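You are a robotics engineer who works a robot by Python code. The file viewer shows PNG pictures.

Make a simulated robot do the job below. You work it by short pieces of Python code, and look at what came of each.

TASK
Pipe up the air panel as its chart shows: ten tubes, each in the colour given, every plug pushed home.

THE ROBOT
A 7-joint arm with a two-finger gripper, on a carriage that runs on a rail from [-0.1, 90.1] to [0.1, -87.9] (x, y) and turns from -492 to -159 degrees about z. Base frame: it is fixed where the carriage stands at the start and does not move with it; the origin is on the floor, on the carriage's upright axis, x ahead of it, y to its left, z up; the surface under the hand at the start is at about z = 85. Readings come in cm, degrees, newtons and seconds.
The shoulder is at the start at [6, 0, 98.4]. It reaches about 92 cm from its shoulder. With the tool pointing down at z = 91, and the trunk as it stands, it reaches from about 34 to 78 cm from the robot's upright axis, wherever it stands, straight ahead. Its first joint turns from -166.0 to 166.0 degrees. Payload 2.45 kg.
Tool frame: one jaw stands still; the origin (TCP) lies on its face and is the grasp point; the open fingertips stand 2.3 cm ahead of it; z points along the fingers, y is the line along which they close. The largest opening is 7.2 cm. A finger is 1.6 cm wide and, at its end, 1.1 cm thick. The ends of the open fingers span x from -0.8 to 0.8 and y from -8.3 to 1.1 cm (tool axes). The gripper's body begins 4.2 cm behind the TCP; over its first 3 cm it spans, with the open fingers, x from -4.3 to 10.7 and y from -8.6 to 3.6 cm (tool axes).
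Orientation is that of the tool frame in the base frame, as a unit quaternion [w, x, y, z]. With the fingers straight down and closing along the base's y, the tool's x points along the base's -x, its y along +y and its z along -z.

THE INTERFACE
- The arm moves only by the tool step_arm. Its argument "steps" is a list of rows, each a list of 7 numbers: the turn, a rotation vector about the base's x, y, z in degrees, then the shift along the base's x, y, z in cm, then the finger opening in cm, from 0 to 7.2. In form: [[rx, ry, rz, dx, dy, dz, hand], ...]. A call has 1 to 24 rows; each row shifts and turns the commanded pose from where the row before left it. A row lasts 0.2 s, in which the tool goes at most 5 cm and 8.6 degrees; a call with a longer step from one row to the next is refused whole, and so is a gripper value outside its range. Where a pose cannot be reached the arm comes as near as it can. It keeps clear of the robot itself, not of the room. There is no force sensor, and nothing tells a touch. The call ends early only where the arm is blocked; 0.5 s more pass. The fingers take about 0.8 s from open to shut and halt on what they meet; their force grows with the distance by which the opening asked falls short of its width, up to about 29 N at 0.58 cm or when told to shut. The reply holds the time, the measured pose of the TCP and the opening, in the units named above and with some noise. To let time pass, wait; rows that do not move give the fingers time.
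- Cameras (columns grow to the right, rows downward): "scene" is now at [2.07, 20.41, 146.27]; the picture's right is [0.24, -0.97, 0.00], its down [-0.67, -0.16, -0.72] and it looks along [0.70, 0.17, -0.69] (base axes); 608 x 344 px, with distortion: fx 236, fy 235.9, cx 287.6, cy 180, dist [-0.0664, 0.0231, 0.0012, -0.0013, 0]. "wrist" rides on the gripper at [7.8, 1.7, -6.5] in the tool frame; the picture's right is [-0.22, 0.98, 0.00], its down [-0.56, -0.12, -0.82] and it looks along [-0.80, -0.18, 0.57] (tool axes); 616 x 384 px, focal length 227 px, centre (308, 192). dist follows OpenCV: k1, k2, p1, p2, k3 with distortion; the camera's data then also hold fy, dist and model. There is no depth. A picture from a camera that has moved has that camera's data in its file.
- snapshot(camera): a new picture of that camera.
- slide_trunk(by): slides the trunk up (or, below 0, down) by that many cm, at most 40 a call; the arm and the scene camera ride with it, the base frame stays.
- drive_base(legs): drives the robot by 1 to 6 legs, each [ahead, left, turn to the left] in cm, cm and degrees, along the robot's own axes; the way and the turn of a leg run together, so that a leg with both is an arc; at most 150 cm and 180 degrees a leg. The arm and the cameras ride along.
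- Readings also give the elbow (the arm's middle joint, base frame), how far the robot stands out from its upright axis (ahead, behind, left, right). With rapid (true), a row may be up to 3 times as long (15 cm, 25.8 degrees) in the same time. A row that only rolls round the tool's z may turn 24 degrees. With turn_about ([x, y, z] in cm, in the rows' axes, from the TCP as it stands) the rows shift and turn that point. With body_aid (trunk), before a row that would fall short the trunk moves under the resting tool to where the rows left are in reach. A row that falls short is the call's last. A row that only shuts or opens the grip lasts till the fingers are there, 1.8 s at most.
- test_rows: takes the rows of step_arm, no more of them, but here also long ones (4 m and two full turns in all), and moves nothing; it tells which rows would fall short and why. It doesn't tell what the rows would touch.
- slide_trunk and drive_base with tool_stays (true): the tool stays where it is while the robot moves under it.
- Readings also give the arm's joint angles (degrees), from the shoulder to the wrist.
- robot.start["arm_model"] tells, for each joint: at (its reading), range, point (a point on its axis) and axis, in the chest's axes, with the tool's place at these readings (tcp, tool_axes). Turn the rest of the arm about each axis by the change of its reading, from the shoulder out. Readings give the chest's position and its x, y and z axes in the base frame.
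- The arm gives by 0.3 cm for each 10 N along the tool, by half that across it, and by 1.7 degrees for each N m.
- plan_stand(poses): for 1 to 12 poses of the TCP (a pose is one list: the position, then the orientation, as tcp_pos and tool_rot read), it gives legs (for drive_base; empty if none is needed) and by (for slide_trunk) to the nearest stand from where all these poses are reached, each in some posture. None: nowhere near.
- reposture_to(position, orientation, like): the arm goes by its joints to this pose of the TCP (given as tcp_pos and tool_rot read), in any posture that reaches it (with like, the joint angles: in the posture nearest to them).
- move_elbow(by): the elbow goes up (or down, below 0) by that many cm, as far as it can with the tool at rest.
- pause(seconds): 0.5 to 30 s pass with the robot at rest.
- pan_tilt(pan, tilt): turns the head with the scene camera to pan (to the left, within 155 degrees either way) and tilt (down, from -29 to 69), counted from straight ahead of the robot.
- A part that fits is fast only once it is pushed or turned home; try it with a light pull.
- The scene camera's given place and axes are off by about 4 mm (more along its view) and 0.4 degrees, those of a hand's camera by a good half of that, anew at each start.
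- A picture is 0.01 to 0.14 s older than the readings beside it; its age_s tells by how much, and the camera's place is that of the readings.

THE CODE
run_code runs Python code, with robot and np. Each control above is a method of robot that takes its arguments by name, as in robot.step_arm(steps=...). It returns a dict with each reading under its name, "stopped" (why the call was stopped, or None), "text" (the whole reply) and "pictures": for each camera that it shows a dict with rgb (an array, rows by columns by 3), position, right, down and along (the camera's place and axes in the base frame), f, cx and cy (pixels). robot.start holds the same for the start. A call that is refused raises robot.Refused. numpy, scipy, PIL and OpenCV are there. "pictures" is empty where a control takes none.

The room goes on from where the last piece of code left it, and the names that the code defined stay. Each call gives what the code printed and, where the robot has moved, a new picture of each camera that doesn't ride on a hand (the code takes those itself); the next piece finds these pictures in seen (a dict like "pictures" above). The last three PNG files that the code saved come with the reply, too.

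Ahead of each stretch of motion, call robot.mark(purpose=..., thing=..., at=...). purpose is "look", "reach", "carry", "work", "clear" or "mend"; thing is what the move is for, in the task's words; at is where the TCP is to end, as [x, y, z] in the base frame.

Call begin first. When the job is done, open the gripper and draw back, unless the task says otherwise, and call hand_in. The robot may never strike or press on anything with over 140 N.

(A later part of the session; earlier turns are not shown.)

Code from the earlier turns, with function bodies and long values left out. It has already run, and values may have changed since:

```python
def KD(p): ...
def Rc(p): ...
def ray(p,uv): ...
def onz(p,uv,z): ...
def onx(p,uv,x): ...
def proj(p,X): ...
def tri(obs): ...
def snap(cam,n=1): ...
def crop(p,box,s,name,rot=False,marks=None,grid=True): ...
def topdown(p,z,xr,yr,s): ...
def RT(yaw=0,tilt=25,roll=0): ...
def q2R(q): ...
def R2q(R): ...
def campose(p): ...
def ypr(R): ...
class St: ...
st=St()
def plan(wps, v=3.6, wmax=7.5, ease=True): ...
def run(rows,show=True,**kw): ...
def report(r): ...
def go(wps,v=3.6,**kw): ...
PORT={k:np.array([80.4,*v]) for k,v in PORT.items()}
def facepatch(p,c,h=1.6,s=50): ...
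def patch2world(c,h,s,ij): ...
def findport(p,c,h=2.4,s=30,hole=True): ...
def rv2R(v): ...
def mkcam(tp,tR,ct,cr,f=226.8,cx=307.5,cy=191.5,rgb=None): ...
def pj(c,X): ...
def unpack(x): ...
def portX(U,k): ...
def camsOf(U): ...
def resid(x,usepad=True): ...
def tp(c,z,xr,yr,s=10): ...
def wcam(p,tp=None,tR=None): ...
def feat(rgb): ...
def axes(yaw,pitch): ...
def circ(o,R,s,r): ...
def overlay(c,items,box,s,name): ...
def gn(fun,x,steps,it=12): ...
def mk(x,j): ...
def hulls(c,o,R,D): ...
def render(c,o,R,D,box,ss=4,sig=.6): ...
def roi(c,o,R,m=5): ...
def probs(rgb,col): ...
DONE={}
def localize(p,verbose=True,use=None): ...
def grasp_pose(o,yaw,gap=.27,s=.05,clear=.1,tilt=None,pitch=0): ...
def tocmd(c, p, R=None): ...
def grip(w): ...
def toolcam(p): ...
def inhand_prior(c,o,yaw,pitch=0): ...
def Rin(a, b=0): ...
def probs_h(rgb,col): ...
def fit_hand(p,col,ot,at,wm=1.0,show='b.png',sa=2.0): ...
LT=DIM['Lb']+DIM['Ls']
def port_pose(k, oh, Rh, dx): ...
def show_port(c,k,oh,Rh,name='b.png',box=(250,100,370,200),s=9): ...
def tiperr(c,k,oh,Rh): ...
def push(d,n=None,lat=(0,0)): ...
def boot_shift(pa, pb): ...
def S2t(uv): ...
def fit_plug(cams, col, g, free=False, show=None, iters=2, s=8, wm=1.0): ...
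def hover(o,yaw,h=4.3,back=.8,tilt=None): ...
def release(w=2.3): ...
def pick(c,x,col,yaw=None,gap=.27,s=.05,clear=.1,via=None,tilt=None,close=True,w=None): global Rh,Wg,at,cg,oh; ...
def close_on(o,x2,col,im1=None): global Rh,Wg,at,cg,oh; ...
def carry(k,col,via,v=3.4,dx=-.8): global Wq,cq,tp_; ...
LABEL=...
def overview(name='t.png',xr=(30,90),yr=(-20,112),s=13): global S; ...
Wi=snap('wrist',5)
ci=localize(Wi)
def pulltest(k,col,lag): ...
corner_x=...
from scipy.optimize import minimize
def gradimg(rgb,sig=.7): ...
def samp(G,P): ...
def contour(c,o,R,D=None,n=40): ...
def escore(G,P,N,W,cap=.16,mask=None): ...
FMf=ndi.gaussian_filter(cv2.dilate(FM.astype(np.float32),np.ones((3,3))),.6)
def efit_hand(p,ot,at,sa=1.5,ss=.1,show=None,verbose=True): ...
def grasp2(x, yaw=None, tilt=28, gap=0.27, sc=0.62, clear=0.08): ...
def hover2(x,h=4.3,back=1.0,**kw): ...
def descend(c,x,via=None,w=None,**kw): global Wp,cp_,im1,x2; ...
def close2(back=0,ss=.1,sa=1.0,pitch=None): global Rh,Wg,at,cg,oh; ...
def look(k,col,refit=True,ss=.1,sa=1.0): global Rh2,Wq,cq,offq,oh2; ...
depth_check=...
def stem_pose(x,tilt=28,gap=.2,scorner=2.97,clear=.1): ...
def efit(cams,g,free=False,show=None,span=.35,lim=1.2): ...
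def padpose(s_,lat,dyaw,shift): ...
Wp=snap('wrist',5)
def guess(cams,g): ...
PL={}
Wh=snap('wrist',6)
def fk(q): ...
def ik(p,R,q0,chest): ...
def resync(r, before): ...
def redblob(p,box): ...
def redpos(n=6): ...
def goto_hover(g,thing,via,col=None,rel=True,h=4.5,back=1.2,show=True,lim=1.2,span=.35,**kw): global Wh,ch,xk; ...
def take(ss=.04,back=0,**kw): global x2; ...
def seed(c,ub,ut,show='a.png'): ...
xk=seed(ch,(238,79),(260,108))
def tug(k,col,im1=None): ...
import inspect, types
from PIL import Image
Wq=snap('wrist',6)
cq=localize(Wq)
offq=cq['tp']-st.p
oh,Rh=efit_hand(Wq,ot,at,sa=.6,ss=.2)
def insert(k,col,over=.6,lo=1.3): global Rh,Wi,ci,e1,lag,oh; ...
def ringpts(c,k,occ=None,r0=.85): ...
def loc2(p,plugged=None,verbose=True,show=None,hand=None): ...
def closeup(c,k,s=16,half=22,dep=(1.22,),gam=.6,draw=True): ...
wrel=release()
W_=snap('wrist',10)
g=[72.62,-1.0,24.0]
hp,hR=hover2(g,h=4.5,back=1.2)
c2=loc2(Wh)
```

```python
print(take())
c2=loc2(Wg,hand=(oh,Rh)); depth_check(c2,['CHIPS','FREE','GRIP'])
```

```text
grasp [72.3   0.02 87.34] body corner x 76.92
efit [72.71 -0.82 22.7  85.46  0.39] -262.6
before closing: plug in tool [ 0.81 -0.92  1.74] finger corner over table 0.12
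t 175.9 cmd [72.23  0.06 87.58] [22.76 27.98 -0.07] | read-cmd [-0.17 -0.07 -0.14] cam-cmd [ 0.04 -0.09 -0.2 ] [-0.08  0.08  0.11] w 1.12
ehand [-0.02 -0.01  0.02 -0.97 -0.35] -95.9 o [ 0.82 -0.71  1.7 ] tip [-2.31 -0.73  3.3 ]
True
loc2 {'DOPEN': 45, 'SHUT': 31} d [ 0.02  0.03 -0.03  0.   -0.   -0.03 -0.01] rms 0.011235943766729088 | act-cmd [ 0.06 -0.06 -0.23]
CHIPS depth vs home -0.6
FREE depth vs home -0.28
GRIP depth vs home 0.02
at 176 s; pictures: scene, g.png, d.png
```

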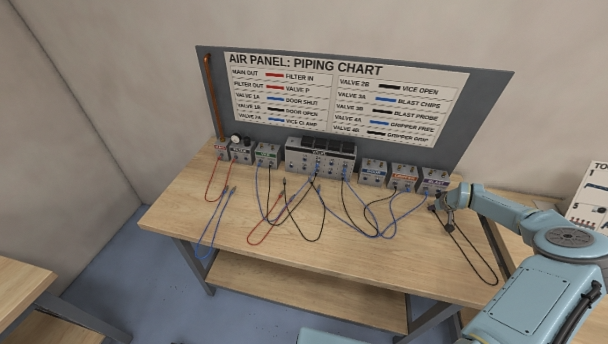

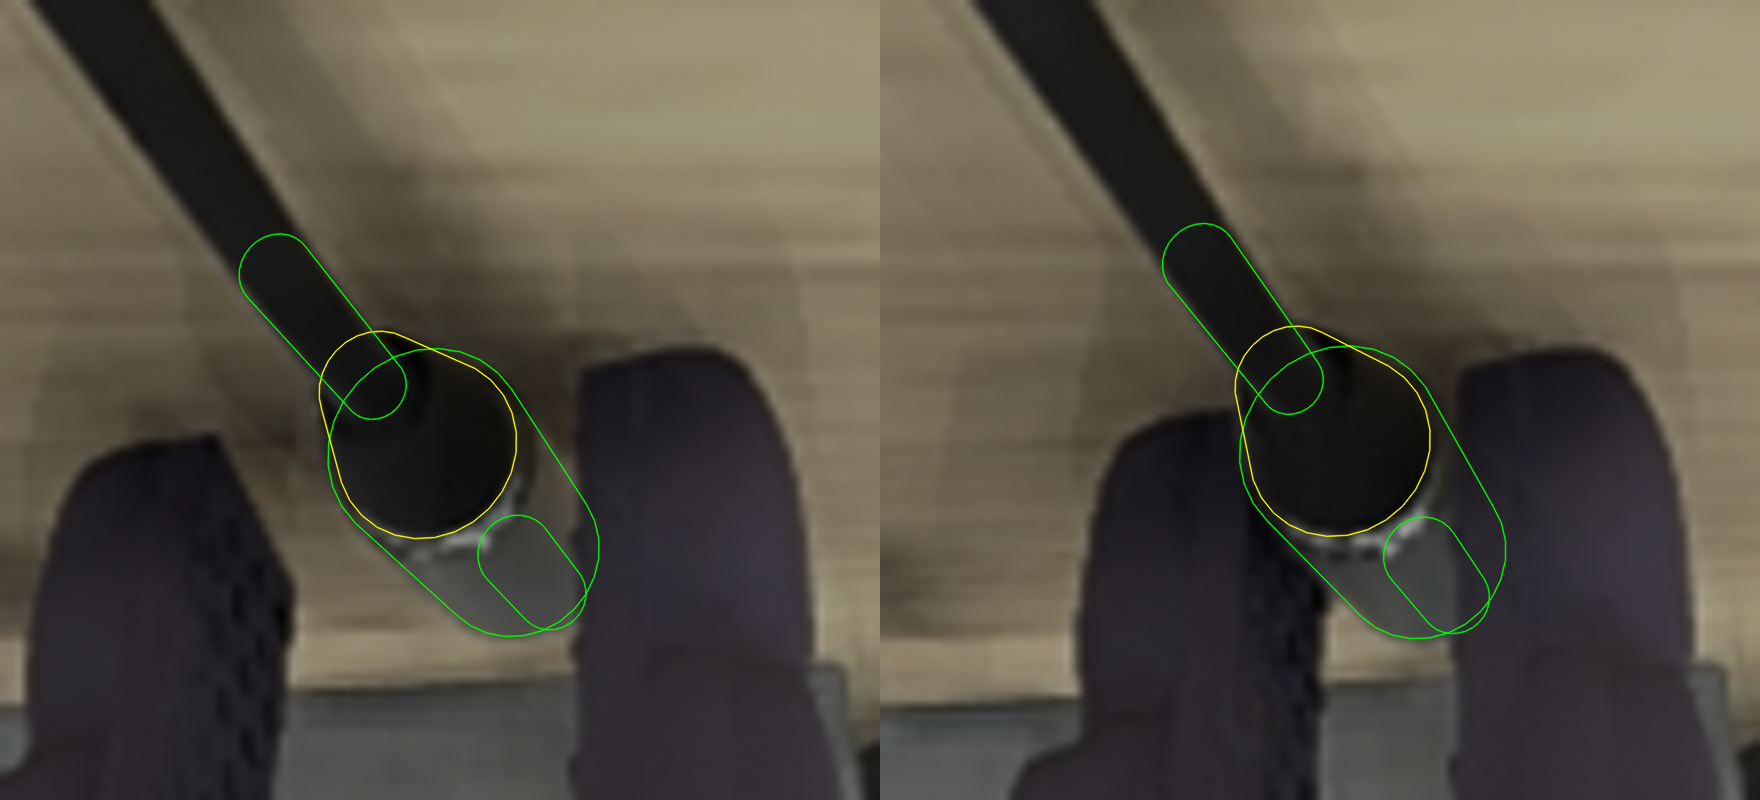

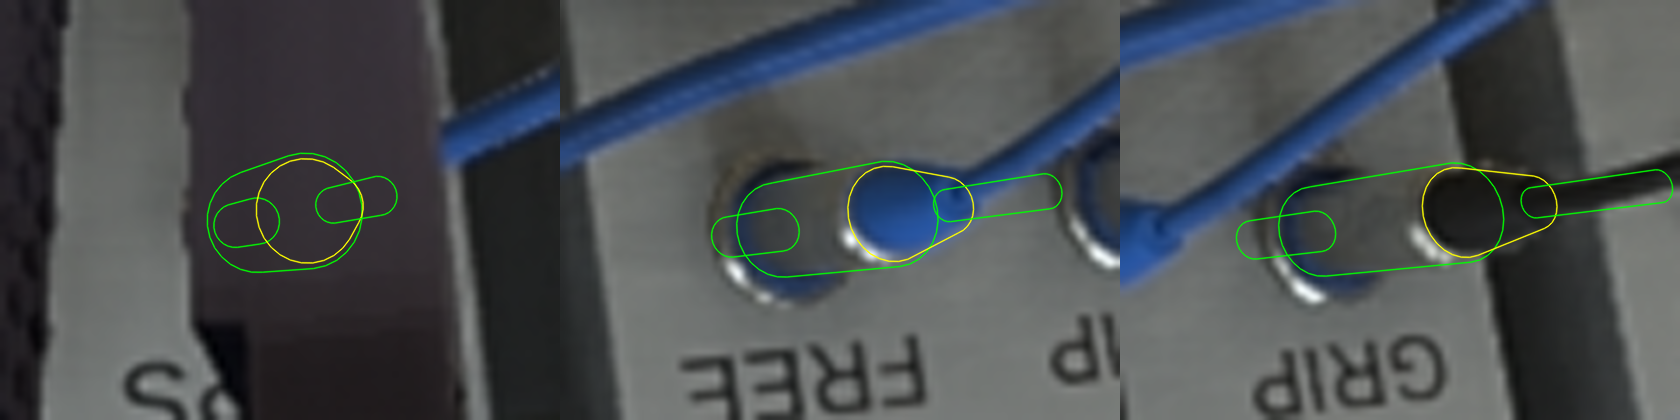

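```python
def look(k,col,refit=True,ss=.1,sa=1.0):
    global Wq,cq,oh2,Rh2,offq
    Wq=snap('wrist',6); cq=loc2(Wq,hand=(oh,Rh)); offq=cq['tp']-st.p
    oh2,Rh2=efit_hand(Wq,oh,np.degrees(np.arctan2(Rh[2,0],-Rh[0,0])),sa=sa,ss=ss)
    tiperr(cq,k,oh,Rh); tiperr(cq,k,oh2,Rh2); show_port(cq,k,oh2,Rh2,'b.png')
def insert(k,col,over=.6,lo=1.25):
    global oh,Rh,Wi,ci,lag,e1
    e=tiperr(cq,k,oh,Rh)
    if np.hypot(e[1],e[2])>.45: print('too far off'); return False
    home=cq['tp']+[1.5-e[0],-e[1],-e[2]]
    if k[0] in '1234P' and k!='PROBE': assert corner_x(home,cq['tR'])<80.9, corner_x(home,cq['tR'])
    robot.mark(purpose='work',thing=f'{col} tube plug into {LABEL[k]}',at=home.round(1).tolist())
    tot=1.5-e[0]+over; d0=max(.2,-e[0]-.35)
    n=int(np.ceil((tot-d0)/.5))
    run([[0,0,0,d0,-e[1],-e[2],st.w]]+[[0,0,0,(tot-d0)/n,0,0,st.w]]*n,show=False)
    for rep in range(2):
        Wi=snap('wrist',5); ci=loc2(Wi,verbose=False,hand=(oh,Rh)); e1=tiperr(ci,k,oh,Rh)
        lag=(st.p+offq-ci['tp'])[0]; dt=(ypr(ci['tR'])-ypr(cq['tR']))[1]
        o3,R3=efit_hand(Wi,oh,np.degrees(np.arctan2(Rh[2,0],-Rh[0,0])),sa=1,ss=.3)
        slip=-(o3-oh)@Rh[:,0]
        print('lag',round(lag,2),'tilt change',round(dt,2),'slip',round(slip,2),'n ports',len(ci['ob']))
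        if lag>.45 or rep or slip>.25: break
        run([[0,0,0,.62-lag,0,0,st.w]],show=False)
    im1=show_port(ci,k,oh,Rh,None,box=(255,105,345,195),s=6)
    if not(lo<e1[0]<1.85 and lag>.4 and dt<0 and slip<.25):
        Image.fromarray(im1).save('i.png'); print('CHECK'); return False
    return tug(k,col,im1)
def tug(k,col,im1=None):
    run([[0,0,0,-(lag+.25)/2,0,0,st.w]]*2,show=False)
    W_=snap('wrist',5); c_=loc2(W_,verbose=False,hand=(oh,Rh)); e2=tiperr(c_,k,oh,Rh)
    im2=show_port(c_,k,oh,Rh,None,box=(255,105,345,195),s=6)
    Image.fromarray(im2 if im1 is None else np.hstack([im1,im2])).save('i.png')
    ok=e2[0]>e1[0]-.1
    if ok: DONE[k]=col
    print('HOME' if ok else 'CAME BACK'); return ok
R0=Rh.T.copy()
carry('3B','black',via=[(st.p+[-.8,-.3,2.5],None),(np.array([68,2,96.]),RT(15,28)),(np.array([64,20,100.]),R0),(np.array([68.5,41,96.]),R0)])
overview('t.png',(38,84),(-20,70),14)
```

```text
t 180.8 cmd [76.5  43.32 90.89] [-0.  0. -0.] | read-cmd [-0.15  0.07 -0.13] cam-cmd [ 0.02  0.06 -0.4 ] [-0.13  0.18 -0.2 ] w 1.12
loc2 {'1B': 45, '1A': 45, '2B': 14, '2A': 14, 'DOPEN': 45, 'SHUT': 45} d [-0.07 -0.04  0.12 -0.11  0.01 -0.04 -0.  ] rms 0.011567487753493741 | act-cmd [-0.05  0.02 -0.28]
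ehand [-0.02 -0.    0.   -1.25 -0.22] -113.0 o [ 0.84 -0.71  1.69] tip [-2.33 -0.72  3.23]
tip-port [-0.84  0.05 -0.13] yaw,pitch [-0.16  0.17]
tip-port [-0.86  0.05 -0.05] yaw,pitch [-0.03  1.42]
at 181 s; pictures: scene, b.png, t.png
```

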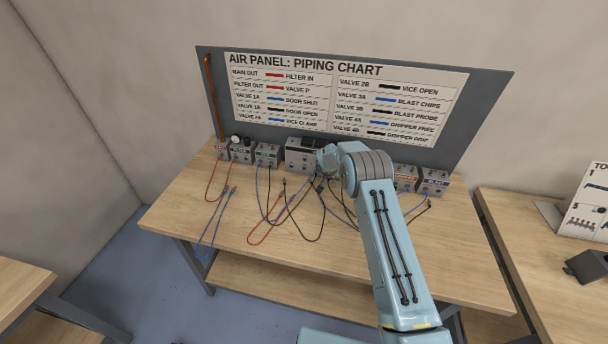

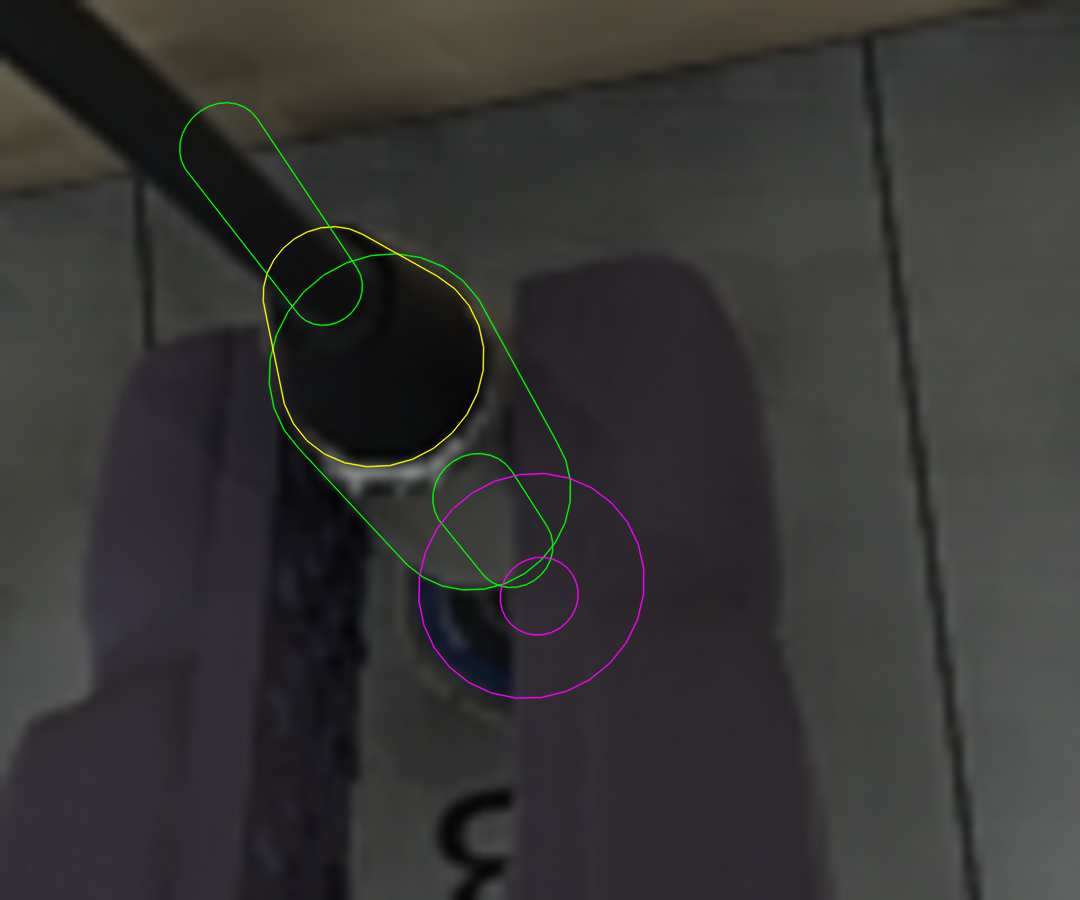

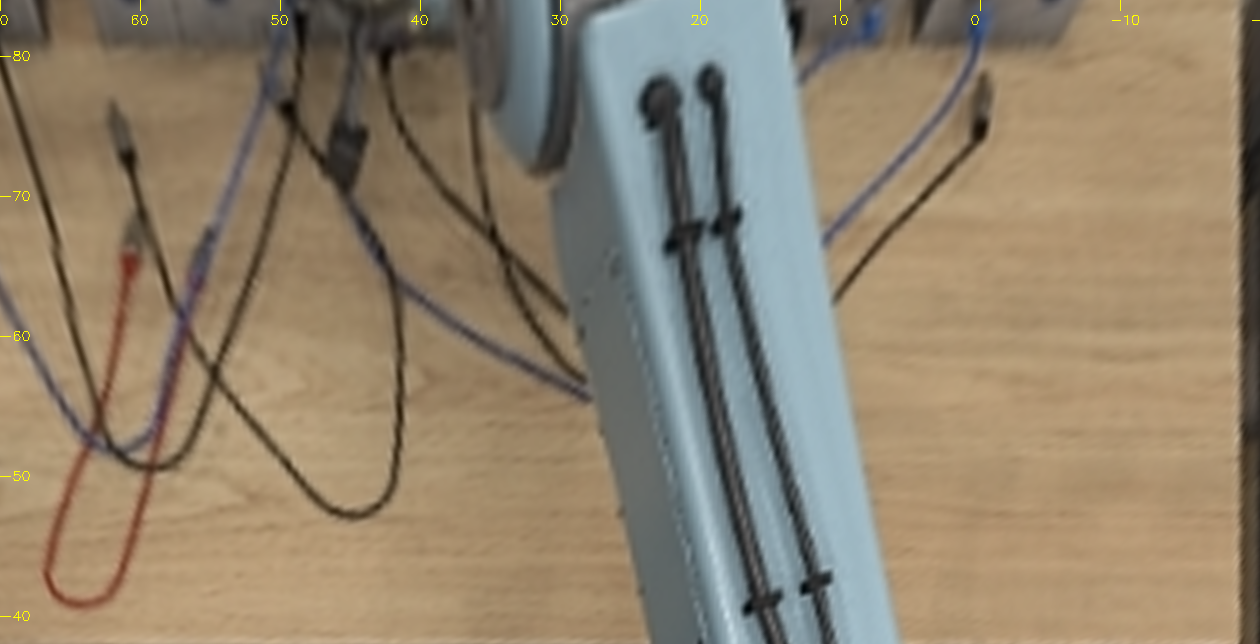

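```python
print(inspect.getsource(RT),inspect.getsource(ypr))
R0=np.diag([-1.,1,-1])
print(ypr(st.R),RT(0,28))
assert abs(ypr(st.R)[1]-27.5)<2
print(insert('3B','black'))
```

```text
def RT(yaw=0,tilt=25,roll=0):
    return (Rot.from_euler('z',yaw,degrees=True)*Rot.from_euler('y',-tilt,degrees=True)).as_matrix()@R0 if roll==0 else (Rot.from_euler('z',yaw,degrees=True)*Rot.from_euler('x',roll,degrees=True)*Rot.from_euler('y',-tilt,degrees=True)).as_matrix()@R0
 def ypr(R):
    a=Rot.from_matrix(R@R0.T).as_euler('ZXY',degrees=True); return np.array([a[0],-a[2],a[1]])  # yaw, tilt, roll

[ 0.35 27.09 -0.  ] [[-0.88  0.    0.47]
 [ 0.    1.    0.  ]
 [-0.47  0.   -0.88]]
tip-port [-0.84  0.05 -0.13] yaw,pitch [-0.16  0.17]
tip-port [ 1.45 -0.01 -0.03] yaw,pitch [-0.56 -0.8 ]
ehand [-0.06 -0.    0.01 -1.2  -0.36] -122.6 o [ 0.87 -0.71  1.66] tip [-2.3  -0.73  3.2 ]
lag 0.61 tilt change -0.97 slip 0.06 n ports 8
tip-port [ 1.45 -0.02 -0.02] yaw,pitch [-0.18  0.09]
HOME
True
at 183 s; pictures: scene, i.png
```

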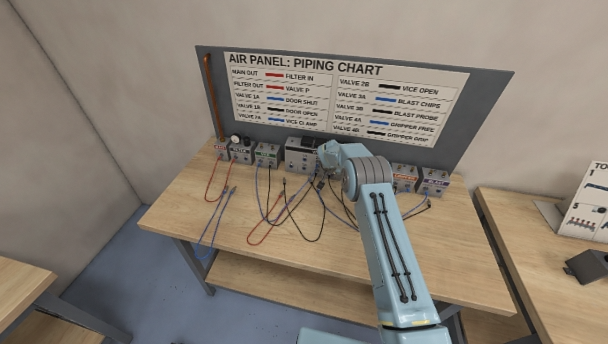

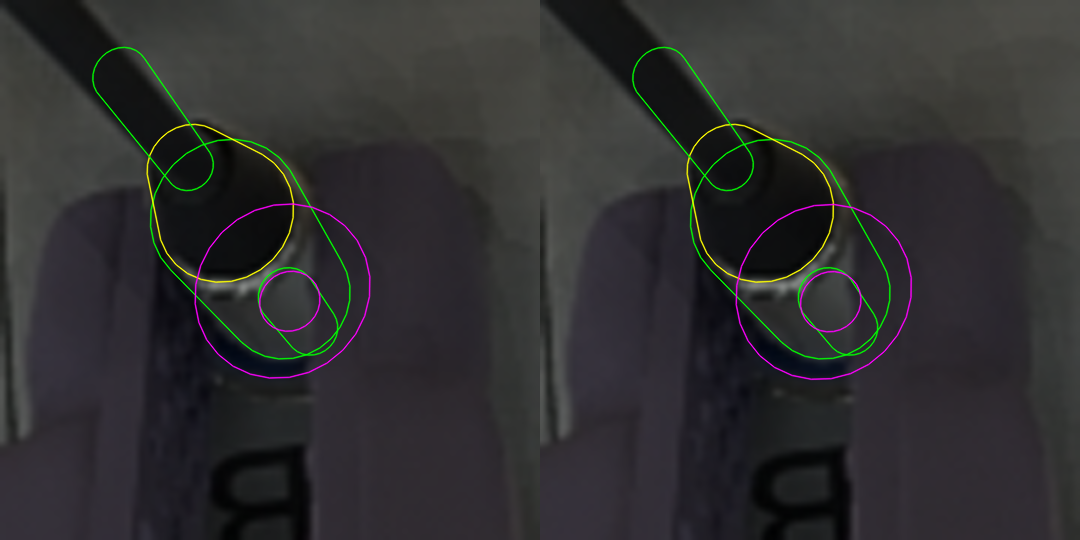

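```python
W3B=snap('wrist',6); c3B=loc2(W3B,hand=(oh,Rh))
goto_hover([75.2,-.05,-4],'black tube plug for BLAST PROBE',via=[(np.array([71,37,99.]),None),(np.array([69,10,98.]),RT(-4,28))])
c2=loc2(Wh); depth_check(c2,['CHIPS','FREE','GRIP'])
```

```text
loc2 {'1B': 45, '1A': 34, '2B': 20, '2A': 25, '3A': 10, '4B': 10, '4A': 11, 'DOPEN': 45} d [ 0.1   0.01 -0.05 -0.08  0.02 -0.11 -0.  ] rms 0.012711605509686932 | act-cmd [ 0.17  0.   -0.3 ]
t 187.4 cmd [74.02  1.   91.98] [-4. 28.  0.] | read-cmd [-0.38 -0.01  0.11] cam-cmd [-0.14  0.05 -0.15] [ 0.19  0.01 -0.03] w 2.33
loc ['PROBE'] d [-0.02 -0.11  0.03 -0.01 -0.   -0.01] res [-0.  0.] | act-cmd [-0.16 -0.07 -0.12] [ 0.18  0.02 -0.03]
efit [75.    0.36 -3.51 85.48  0.  ] -142.4
loc2 {'GRIP': 23, 'FREE': 14, 'PROBE': 45} d [-0.15 -0.08  0.07 -0.02  0.   -0.07  0.  ] rms 0.020849357005133393 | act-cmd [-0.29 -0.03 -0.08]
CHIPS depth vs home -0.44
FREE depth vs home -0.14
GRIP depth vs home 0.04
at 187 s; pictures: scene, a.png, d.png
```

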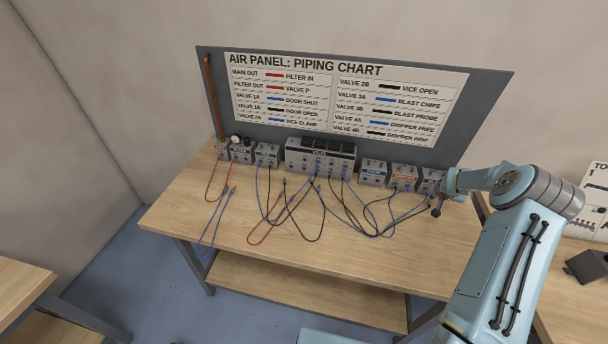

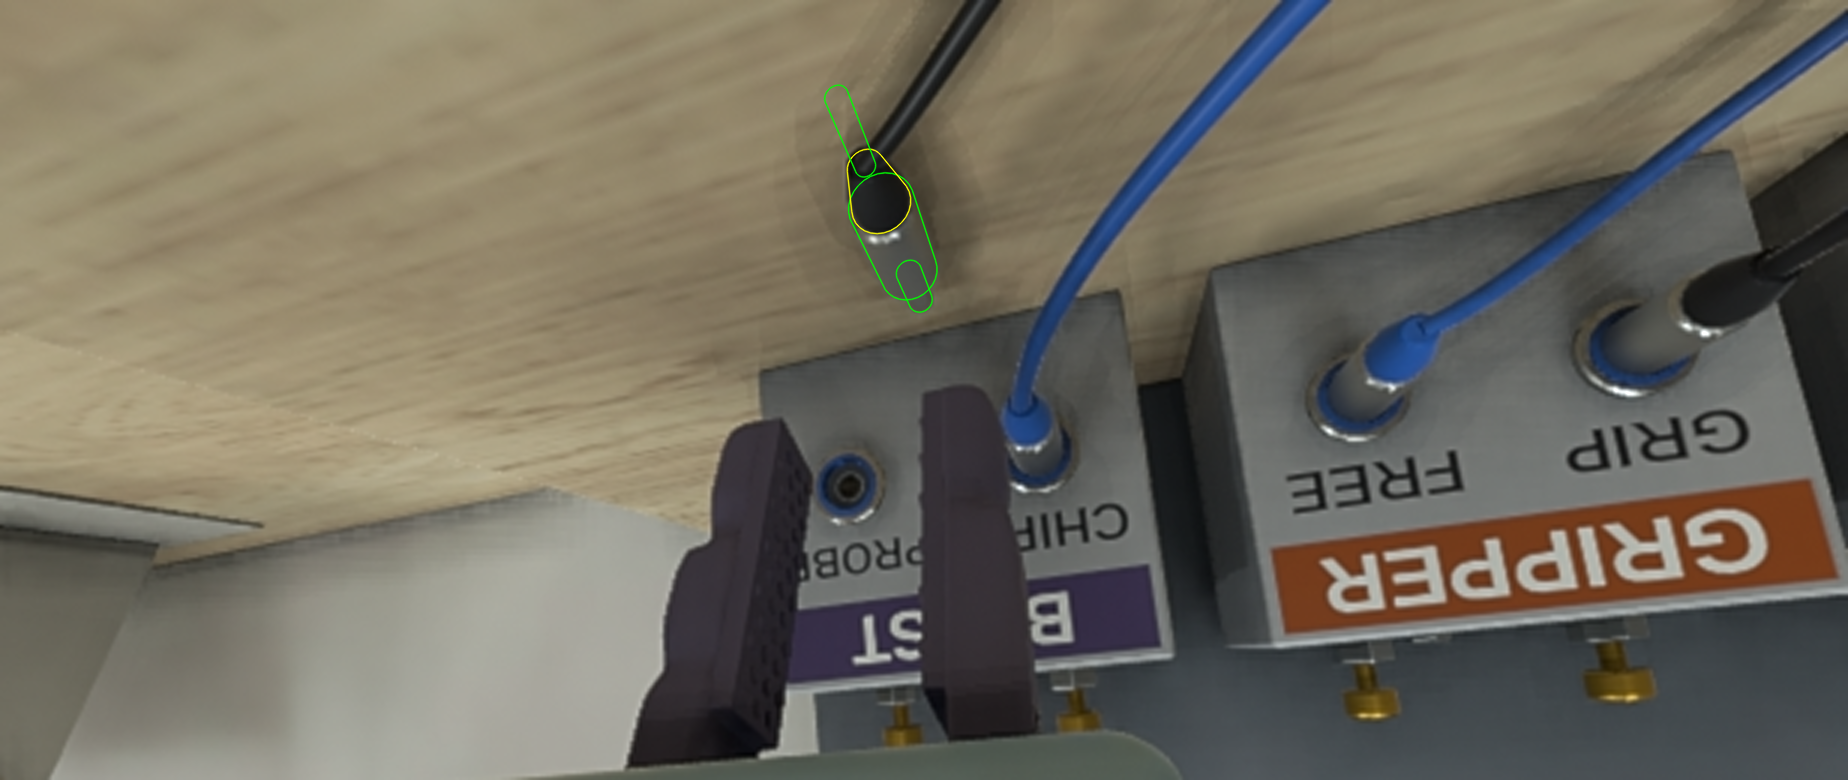

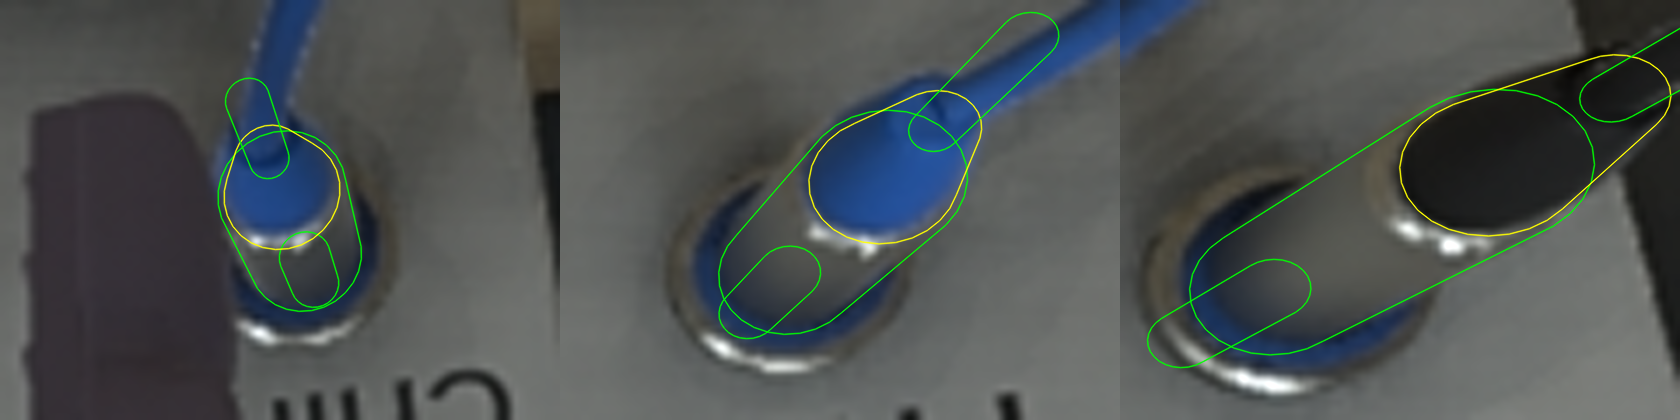

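```python
CV=[c2]
ch=c2; xk=efit([ch],xk[:3],span=.2)
print(take())
c4=loc2(Wp); c5=loc2(Wg,hand=(oh,Rh)); CV+=[c4,c5]; depth_check(c4,['CHIPS','FREE','GRIP'])
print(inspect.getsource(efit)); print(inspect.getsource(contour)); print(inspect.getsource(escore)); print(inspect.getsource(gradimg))
```

```text
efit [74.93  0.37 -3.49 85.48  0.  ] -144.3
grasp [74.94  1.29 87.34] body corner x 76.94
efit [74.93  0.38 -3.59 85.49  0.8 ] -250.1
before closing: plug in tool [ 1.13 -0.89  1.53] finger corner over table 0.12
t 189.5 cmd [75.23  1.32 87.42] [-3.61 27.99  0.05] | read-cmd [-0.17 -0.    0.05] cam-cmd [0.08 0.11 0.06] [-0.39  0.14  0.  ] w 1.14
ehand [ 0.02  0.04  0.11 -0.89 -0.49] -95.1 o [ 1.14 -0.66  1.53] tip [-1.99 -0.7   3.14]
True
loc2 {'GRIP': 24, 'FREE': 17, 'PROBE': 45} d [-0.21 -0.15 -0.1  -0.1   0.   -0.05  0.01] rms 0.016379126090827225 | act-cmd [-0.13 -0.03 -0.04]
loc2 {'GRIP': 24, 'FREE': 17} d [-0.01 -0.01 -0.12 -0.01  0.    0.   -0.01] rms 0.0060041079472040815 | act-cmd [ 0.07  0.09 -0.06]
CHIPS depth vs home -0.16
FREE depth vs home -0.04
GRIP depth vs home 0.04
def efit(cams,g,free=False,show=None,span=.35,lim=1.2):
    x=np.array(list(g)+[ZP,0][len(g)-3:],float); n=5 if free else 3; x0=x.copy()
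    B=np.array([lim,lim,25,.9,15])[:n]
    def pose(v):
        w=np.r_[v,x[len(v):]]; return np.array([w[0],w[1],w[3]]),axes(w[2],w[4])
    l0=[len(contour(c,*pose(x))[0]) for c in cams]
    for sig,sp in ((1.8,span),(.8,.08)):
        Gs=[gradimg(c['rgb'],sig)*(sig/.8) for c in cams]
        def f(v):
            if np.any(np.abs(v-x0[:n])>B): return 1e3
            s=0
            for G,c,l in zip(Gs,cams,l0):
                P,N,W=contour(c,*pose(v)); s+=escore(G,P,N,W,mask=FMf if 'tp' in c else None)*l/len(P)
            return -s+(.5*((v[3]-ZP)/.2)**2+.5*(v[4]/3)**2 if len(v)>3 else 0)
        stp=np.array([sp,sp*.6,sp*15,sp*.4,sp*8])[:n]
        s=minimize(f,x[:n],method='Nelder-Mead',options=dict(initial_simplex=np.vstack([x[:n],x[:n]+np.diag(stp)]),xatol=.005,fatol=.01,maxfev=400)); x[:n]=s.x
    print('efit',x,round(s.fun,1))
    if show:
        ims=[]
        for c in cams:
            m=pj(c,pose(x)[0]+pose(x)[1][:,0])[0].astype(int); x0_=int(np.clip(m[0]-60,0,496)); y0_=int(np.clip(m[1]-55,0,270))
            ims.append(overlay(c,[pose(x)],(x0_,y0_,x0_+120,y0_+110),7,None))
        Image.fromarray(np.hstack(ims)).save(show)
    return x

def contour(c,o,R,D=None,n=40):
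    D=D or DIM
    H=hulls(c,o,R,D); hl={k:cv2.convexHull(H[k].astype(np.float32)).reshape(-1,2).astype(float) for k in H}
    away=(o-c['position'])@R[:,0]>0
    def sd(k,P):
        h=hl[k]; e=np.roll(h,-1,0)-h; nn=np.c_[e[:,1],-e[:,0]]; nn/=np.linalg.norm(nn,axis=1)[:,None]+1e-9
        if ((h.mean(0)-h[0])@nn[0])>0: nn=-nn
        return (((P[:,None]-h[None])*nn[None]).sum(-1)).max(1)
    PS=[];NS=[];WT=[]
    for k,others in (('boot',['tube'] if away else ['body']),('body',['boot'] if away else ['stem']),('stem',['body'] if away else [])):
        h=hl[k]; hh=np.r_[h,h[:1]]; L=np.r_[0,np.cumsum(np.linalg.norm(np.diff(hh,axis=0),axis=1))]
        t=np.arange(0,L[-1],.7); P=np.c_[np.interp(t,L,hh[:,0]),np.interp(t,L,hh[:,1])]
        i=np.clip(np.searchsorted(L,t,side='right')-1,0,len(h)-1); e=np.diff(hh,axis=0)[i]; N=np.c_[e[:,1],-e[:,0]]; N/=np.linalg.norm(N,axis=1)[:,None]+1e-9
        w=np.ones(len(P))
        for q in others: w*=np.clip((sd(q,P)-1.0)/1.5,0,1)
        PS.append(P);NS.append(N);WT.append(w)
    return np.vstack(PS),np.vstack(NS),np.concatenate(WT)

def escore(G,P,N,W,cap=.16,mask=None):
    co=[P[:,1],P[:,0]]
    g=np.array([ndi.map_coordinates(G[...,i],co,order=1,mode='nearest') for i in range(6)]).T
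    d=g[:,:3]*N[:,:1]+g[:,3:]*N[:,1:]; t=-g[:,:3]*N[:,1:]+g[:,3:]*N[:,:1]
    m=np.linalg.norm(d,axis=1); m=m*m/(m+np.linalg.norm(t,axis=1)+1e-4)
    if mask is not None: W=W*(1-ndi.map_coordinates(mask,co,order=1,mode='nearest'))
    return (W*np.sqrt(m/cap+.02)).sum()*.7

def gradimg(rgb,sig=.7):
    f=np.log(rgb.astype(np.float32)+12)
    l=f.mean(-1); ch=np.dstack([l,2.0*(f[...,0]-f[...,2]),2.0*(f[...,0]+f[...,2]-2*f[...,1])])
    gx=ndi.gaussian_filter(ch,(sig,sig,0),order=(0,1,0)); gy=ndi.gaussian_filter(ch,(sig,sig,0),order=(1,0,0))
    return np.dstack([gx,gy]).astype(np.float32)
at 190 s; pictures: scene, g.png, d.png
```

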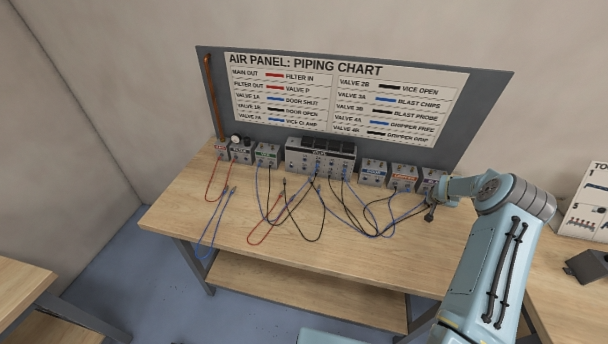

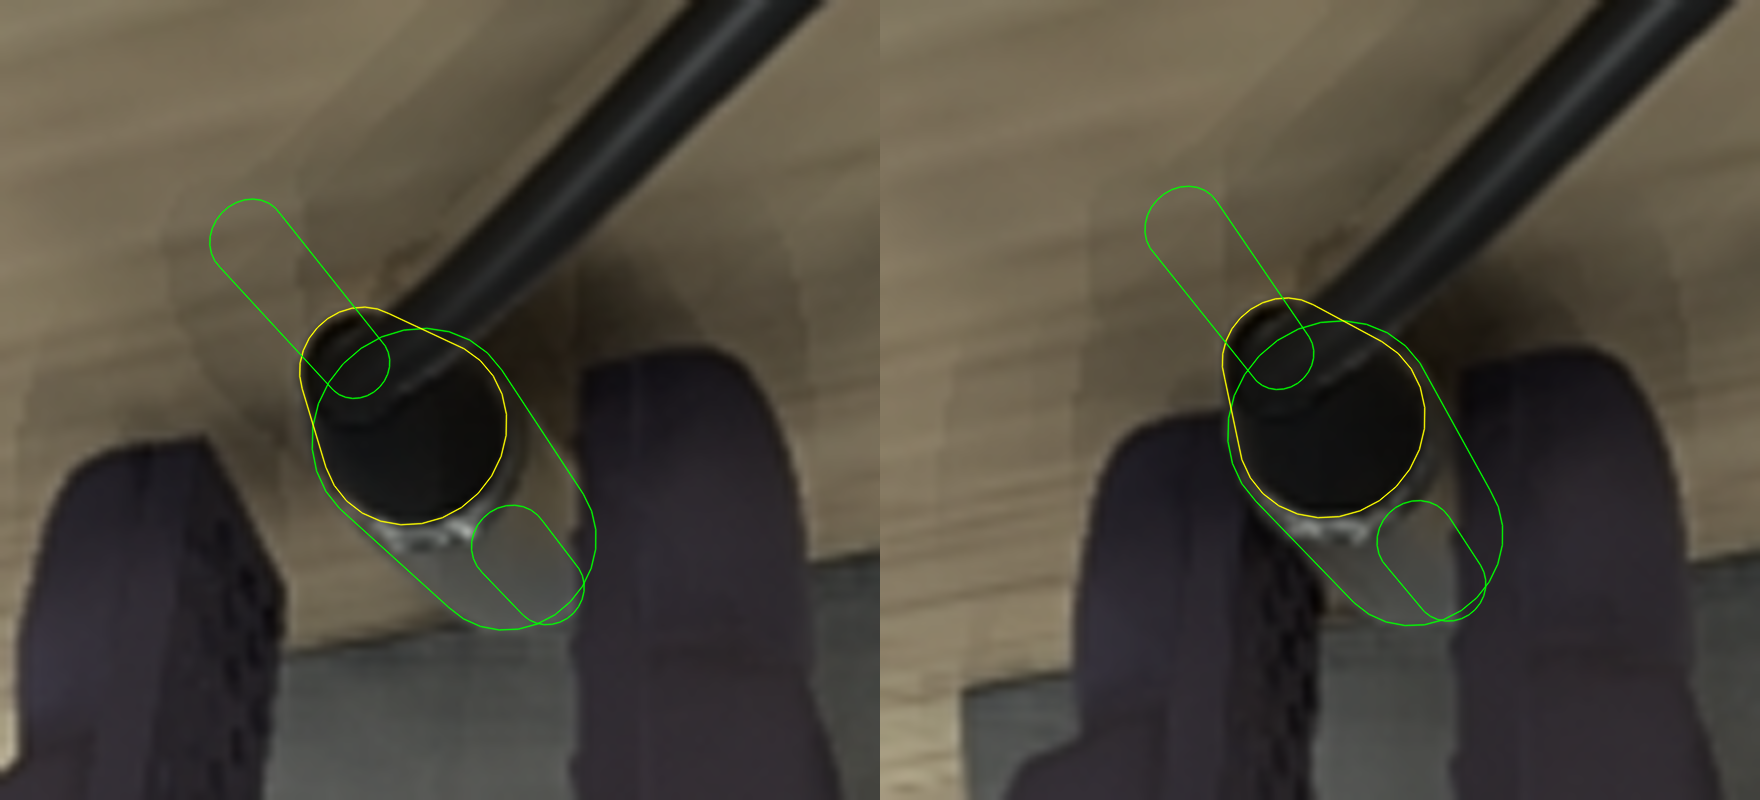

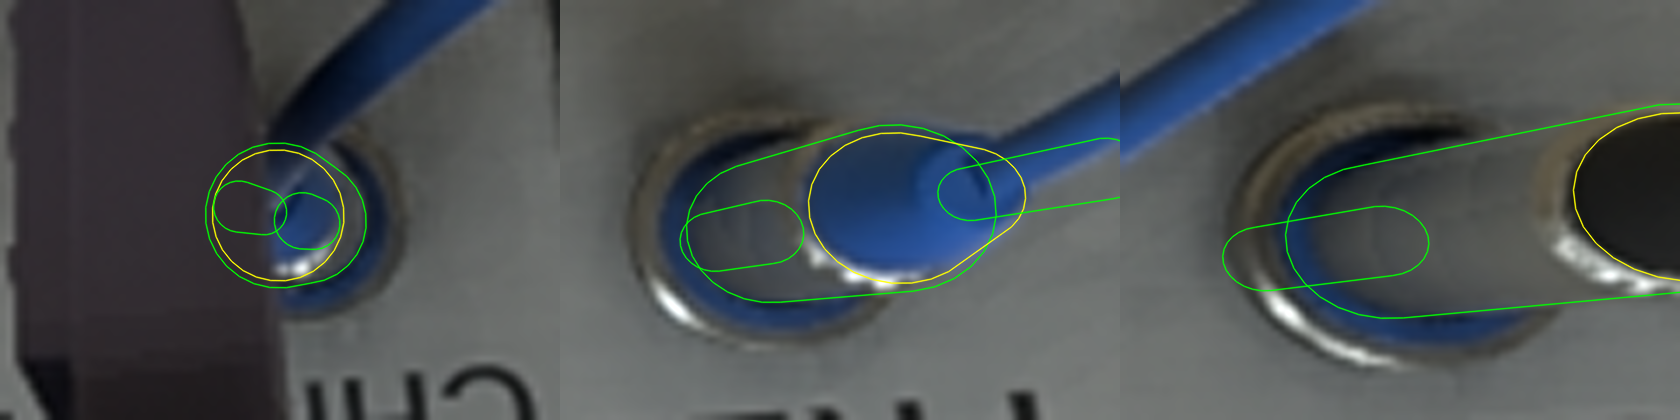

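```python
robot.mark(purpose='mend',thing='black tube plug for BLAST PROBE: grip further back',at=[74.75,1.3,87.35])
o_=c5['tp']+c5['tR']@oh
run([[0,0,0,0,0,0,1.75]],show=False)
r=run([[0,0,0,-.36,.0,-.03,1.75],[0,0,0,0,0,0,0]])
Wg=snap('wrist',6); cg=loc2(Wg)
oh,Rh=efit_hand(Wg,oh+Rh[:,0]*.36+[0,-.04,0],np.degrees(np.arctan2(Rh[2,0],-Rh[0,0])),sa=.6,ss=.1,show='g.png'); oh[1]=(oh[1]-.7)/2
print(cg['tp'],c5['tp'])
```

```text
t 190.8 cmd [74.87  1.32 87.39] [-3.61 27.99  0.05] | read-cmd [-0.01  0.02  0.11] cam-cmd [ 0.1  -0.06  0.02] [-0.22  0.31 -0.03] w 1.12
loc2 {'GRIP': 23, 'FREE': 13} d [ 0.04  0.16 -0.04 -0.    0.   -0.   -0.01] rms 0.008575690306377311 | act-cmd [ 0.14  0.09 -0.02]
ehand [ 0.    0.01 -0.04 -0.67 -0.15] -91.8 o [ 0.84 -0.71  1.73] tip [-2.31 -0.72  3.31]
[75.01  1.42 87.37] [75.3   1.42 87.36]
at 191 s; pictures: scene, g.png
```

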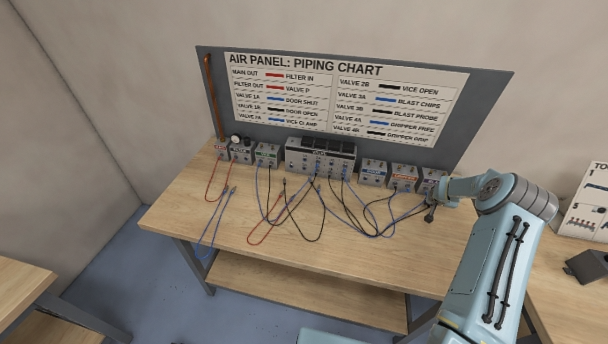

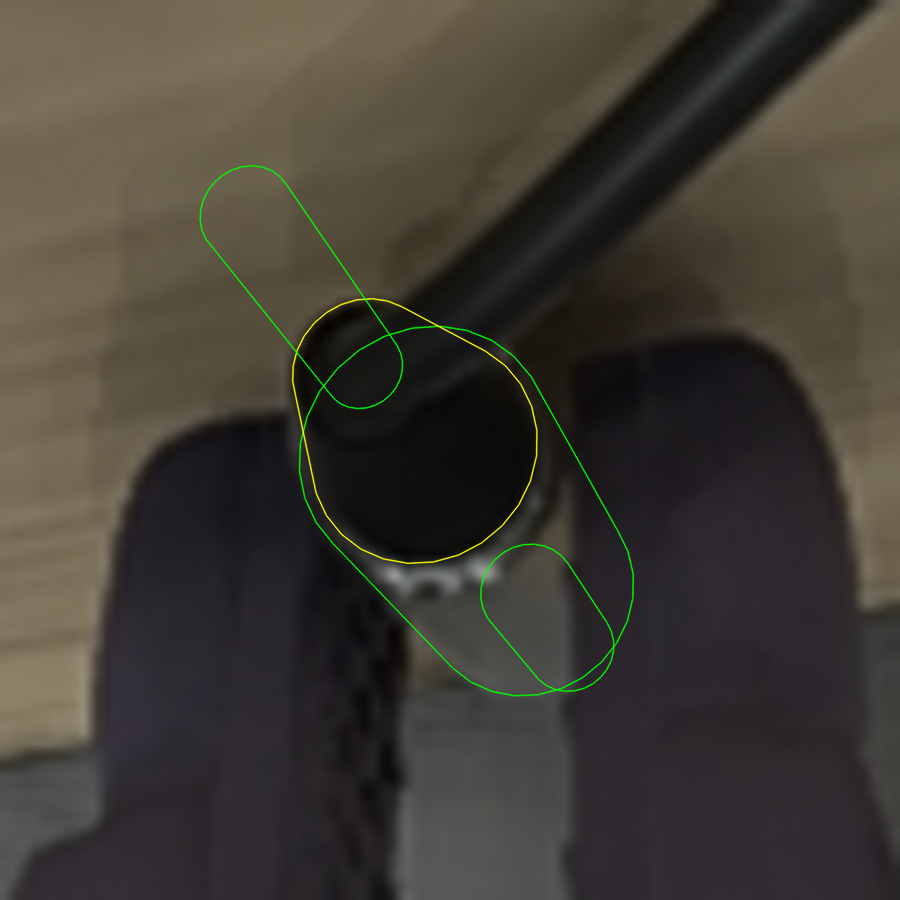

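```python
carry('PROBE','black',via=[(st.p+[-.5,-1.0,1.8],None)])
CV.append(cq); depth_check(cq,['CHIPS','FREE','GRIP'])
```

```text
t 192.1 cmd [76.54 -2.24 90.93] [ 0.15 26.56  0.  ] | read-cmd [-0.3   0.08 -0.06] cam-cmd [-0.08 -0.11 -0.11] [-0.1   0.27 -0.1 ] w 1.17
loc2 {'FREE': 22, 'CHIPS': 12} d [-0.19  0.1   0.02 -0.01  0.    0.02 -0.  ] rms 0.0063499229301529365 | act-cmd [-0.27 -0.01 -0.1 ]
ehand [ 0.01  0.   -0.05 -1.12 -0.29] -98.6 o [ 0.85 -0.7   1.78] tip [-2.33 -0.72  3.29]
tip-port [-1.06  0.03  0.06] yaw,pitch [-0.08  0.27]
tip-port [-1.05  0.02  0.08] yaw,pitch [-0.22  1.4 ]
CHIPS depth vs home -0.44
FREE depth vs home -0.06
GRIP depth vs home -0.52
at 192 s; pictures: scene, b.png, d.png
```

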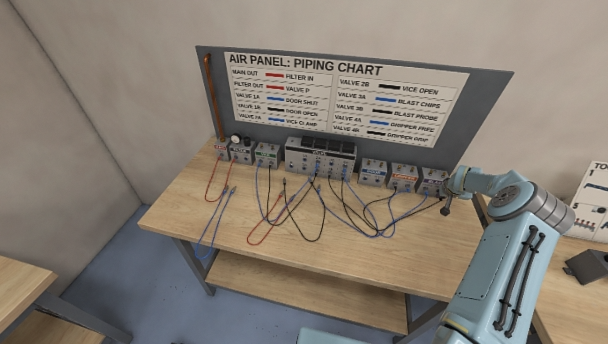

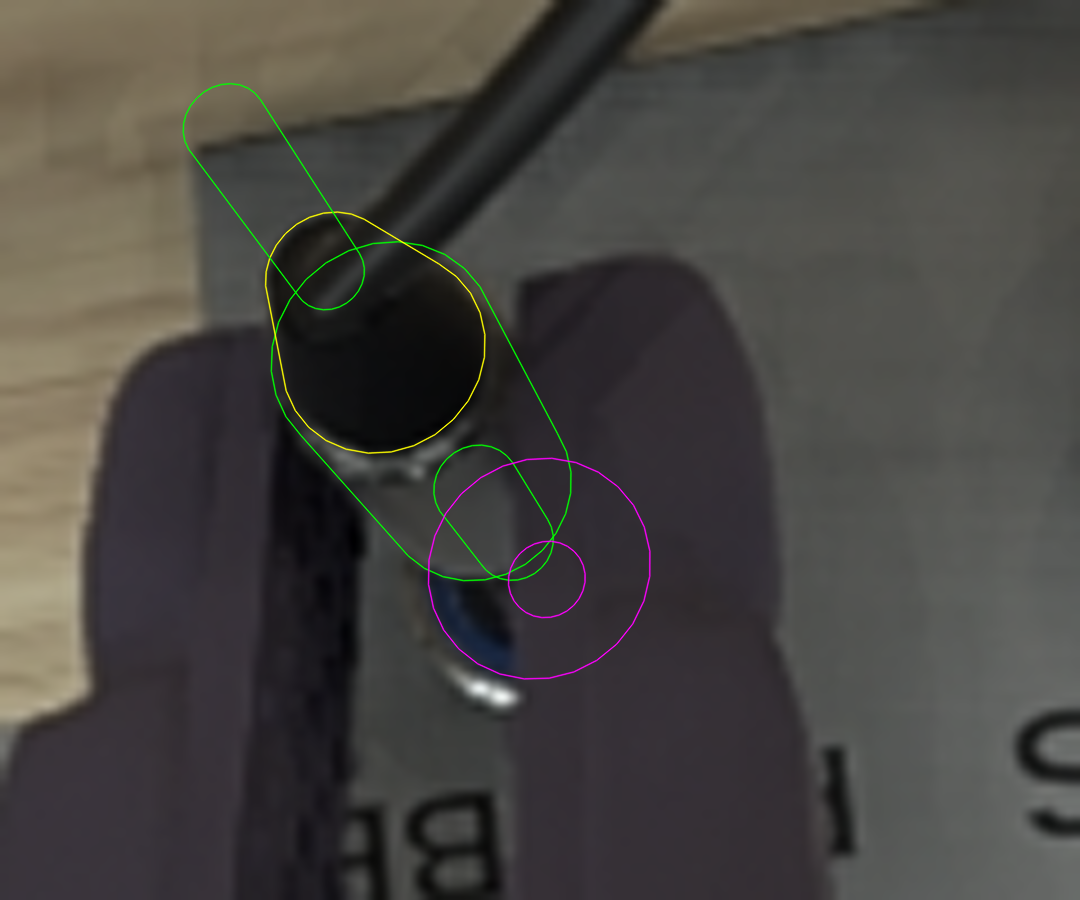

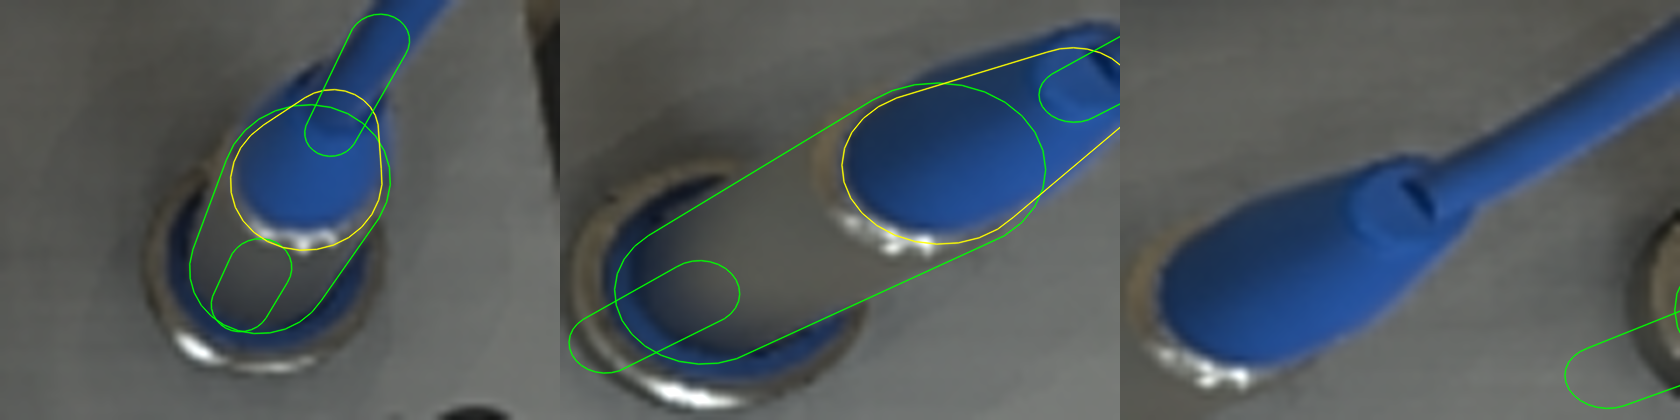

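```python
def seatfit(cams,k,show=None):
    def pose(x):
        o=PORT[k]+[1.5-LT+x[0],x[1],x[2]]; d=PORT[k]+[1.0,0,0]-o; d/=np.linalg.norm(d)
        return o,axes(np.degrees(np.arctan2(d[1],d[0])),np.degrees(np.arcsin(d[2])))
    cs=[c for c in cams if (lambda u:15<u[0]<590 and 15<u[1]<260)(pj(c,PORT[k]+[-2,0,0])[0])]
    Gs=[gradimg(c['rgb'],.8) for c in cs]; best=None
    for d0 in(-.4,0):
        f=lambda x:-sum(escore(G,*contour(c,*pose(x)),mask=FMf) for G,c in zip(Gs,cs))
        s=minimize(f,[d0,0,0],method='Nelder-Mead',options=dict(initial_simplex=np.vstack([[d0,0,0],np.array([d0,0,0])+np.diag([.15,.05,-.05])]),xatol=.005,fatol=.01))
        print(k,s.x.round(2),round(s.fun,1))
        if best is None or s.fun<best.fun: best=s
    if show:
        ims=[]
        for c in cs:
            m=pj(c,PORT[k]+[-1.3,0,0])[0].astype(int); x0_=int(np.clip(m[0]-32,0,552)); y0_=int(np.clip(m[1]-30,0,324))
            ims.append(overlay(c,[pose(best.x)],(x0_,y0_,x0_+64,y0_+60),7,None))
        Image.fromarray(np.hstack(ims)).save(show)
    return best.x
print(axes(0,5))
seatfit(CV,'CHIPS','d.png'); seatfit(CV,'FREE','d2.png'); seatfit(CV,'GRIP')
```

```text
[[ 1.   -0.   -0.09]
 [ 0.    1.   -0.  ]
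 [ 0.09  0.    1.  ]]
CHIPS [-0.06  0.03 -0.15] -398.8
CHIPS [-0.23  0.   -0.1 ] -395.8
FREE [-0.01  0.03 -0.07] -871.7
FREE [-0.01  0.02 -0.07] -871.7
GRIP [-0.56 -0.39  0.14] -231.5
GRIP [ 0.08  0.03 -0.04] -229.7
at 192 s; pictures: d.png, d2.png
```

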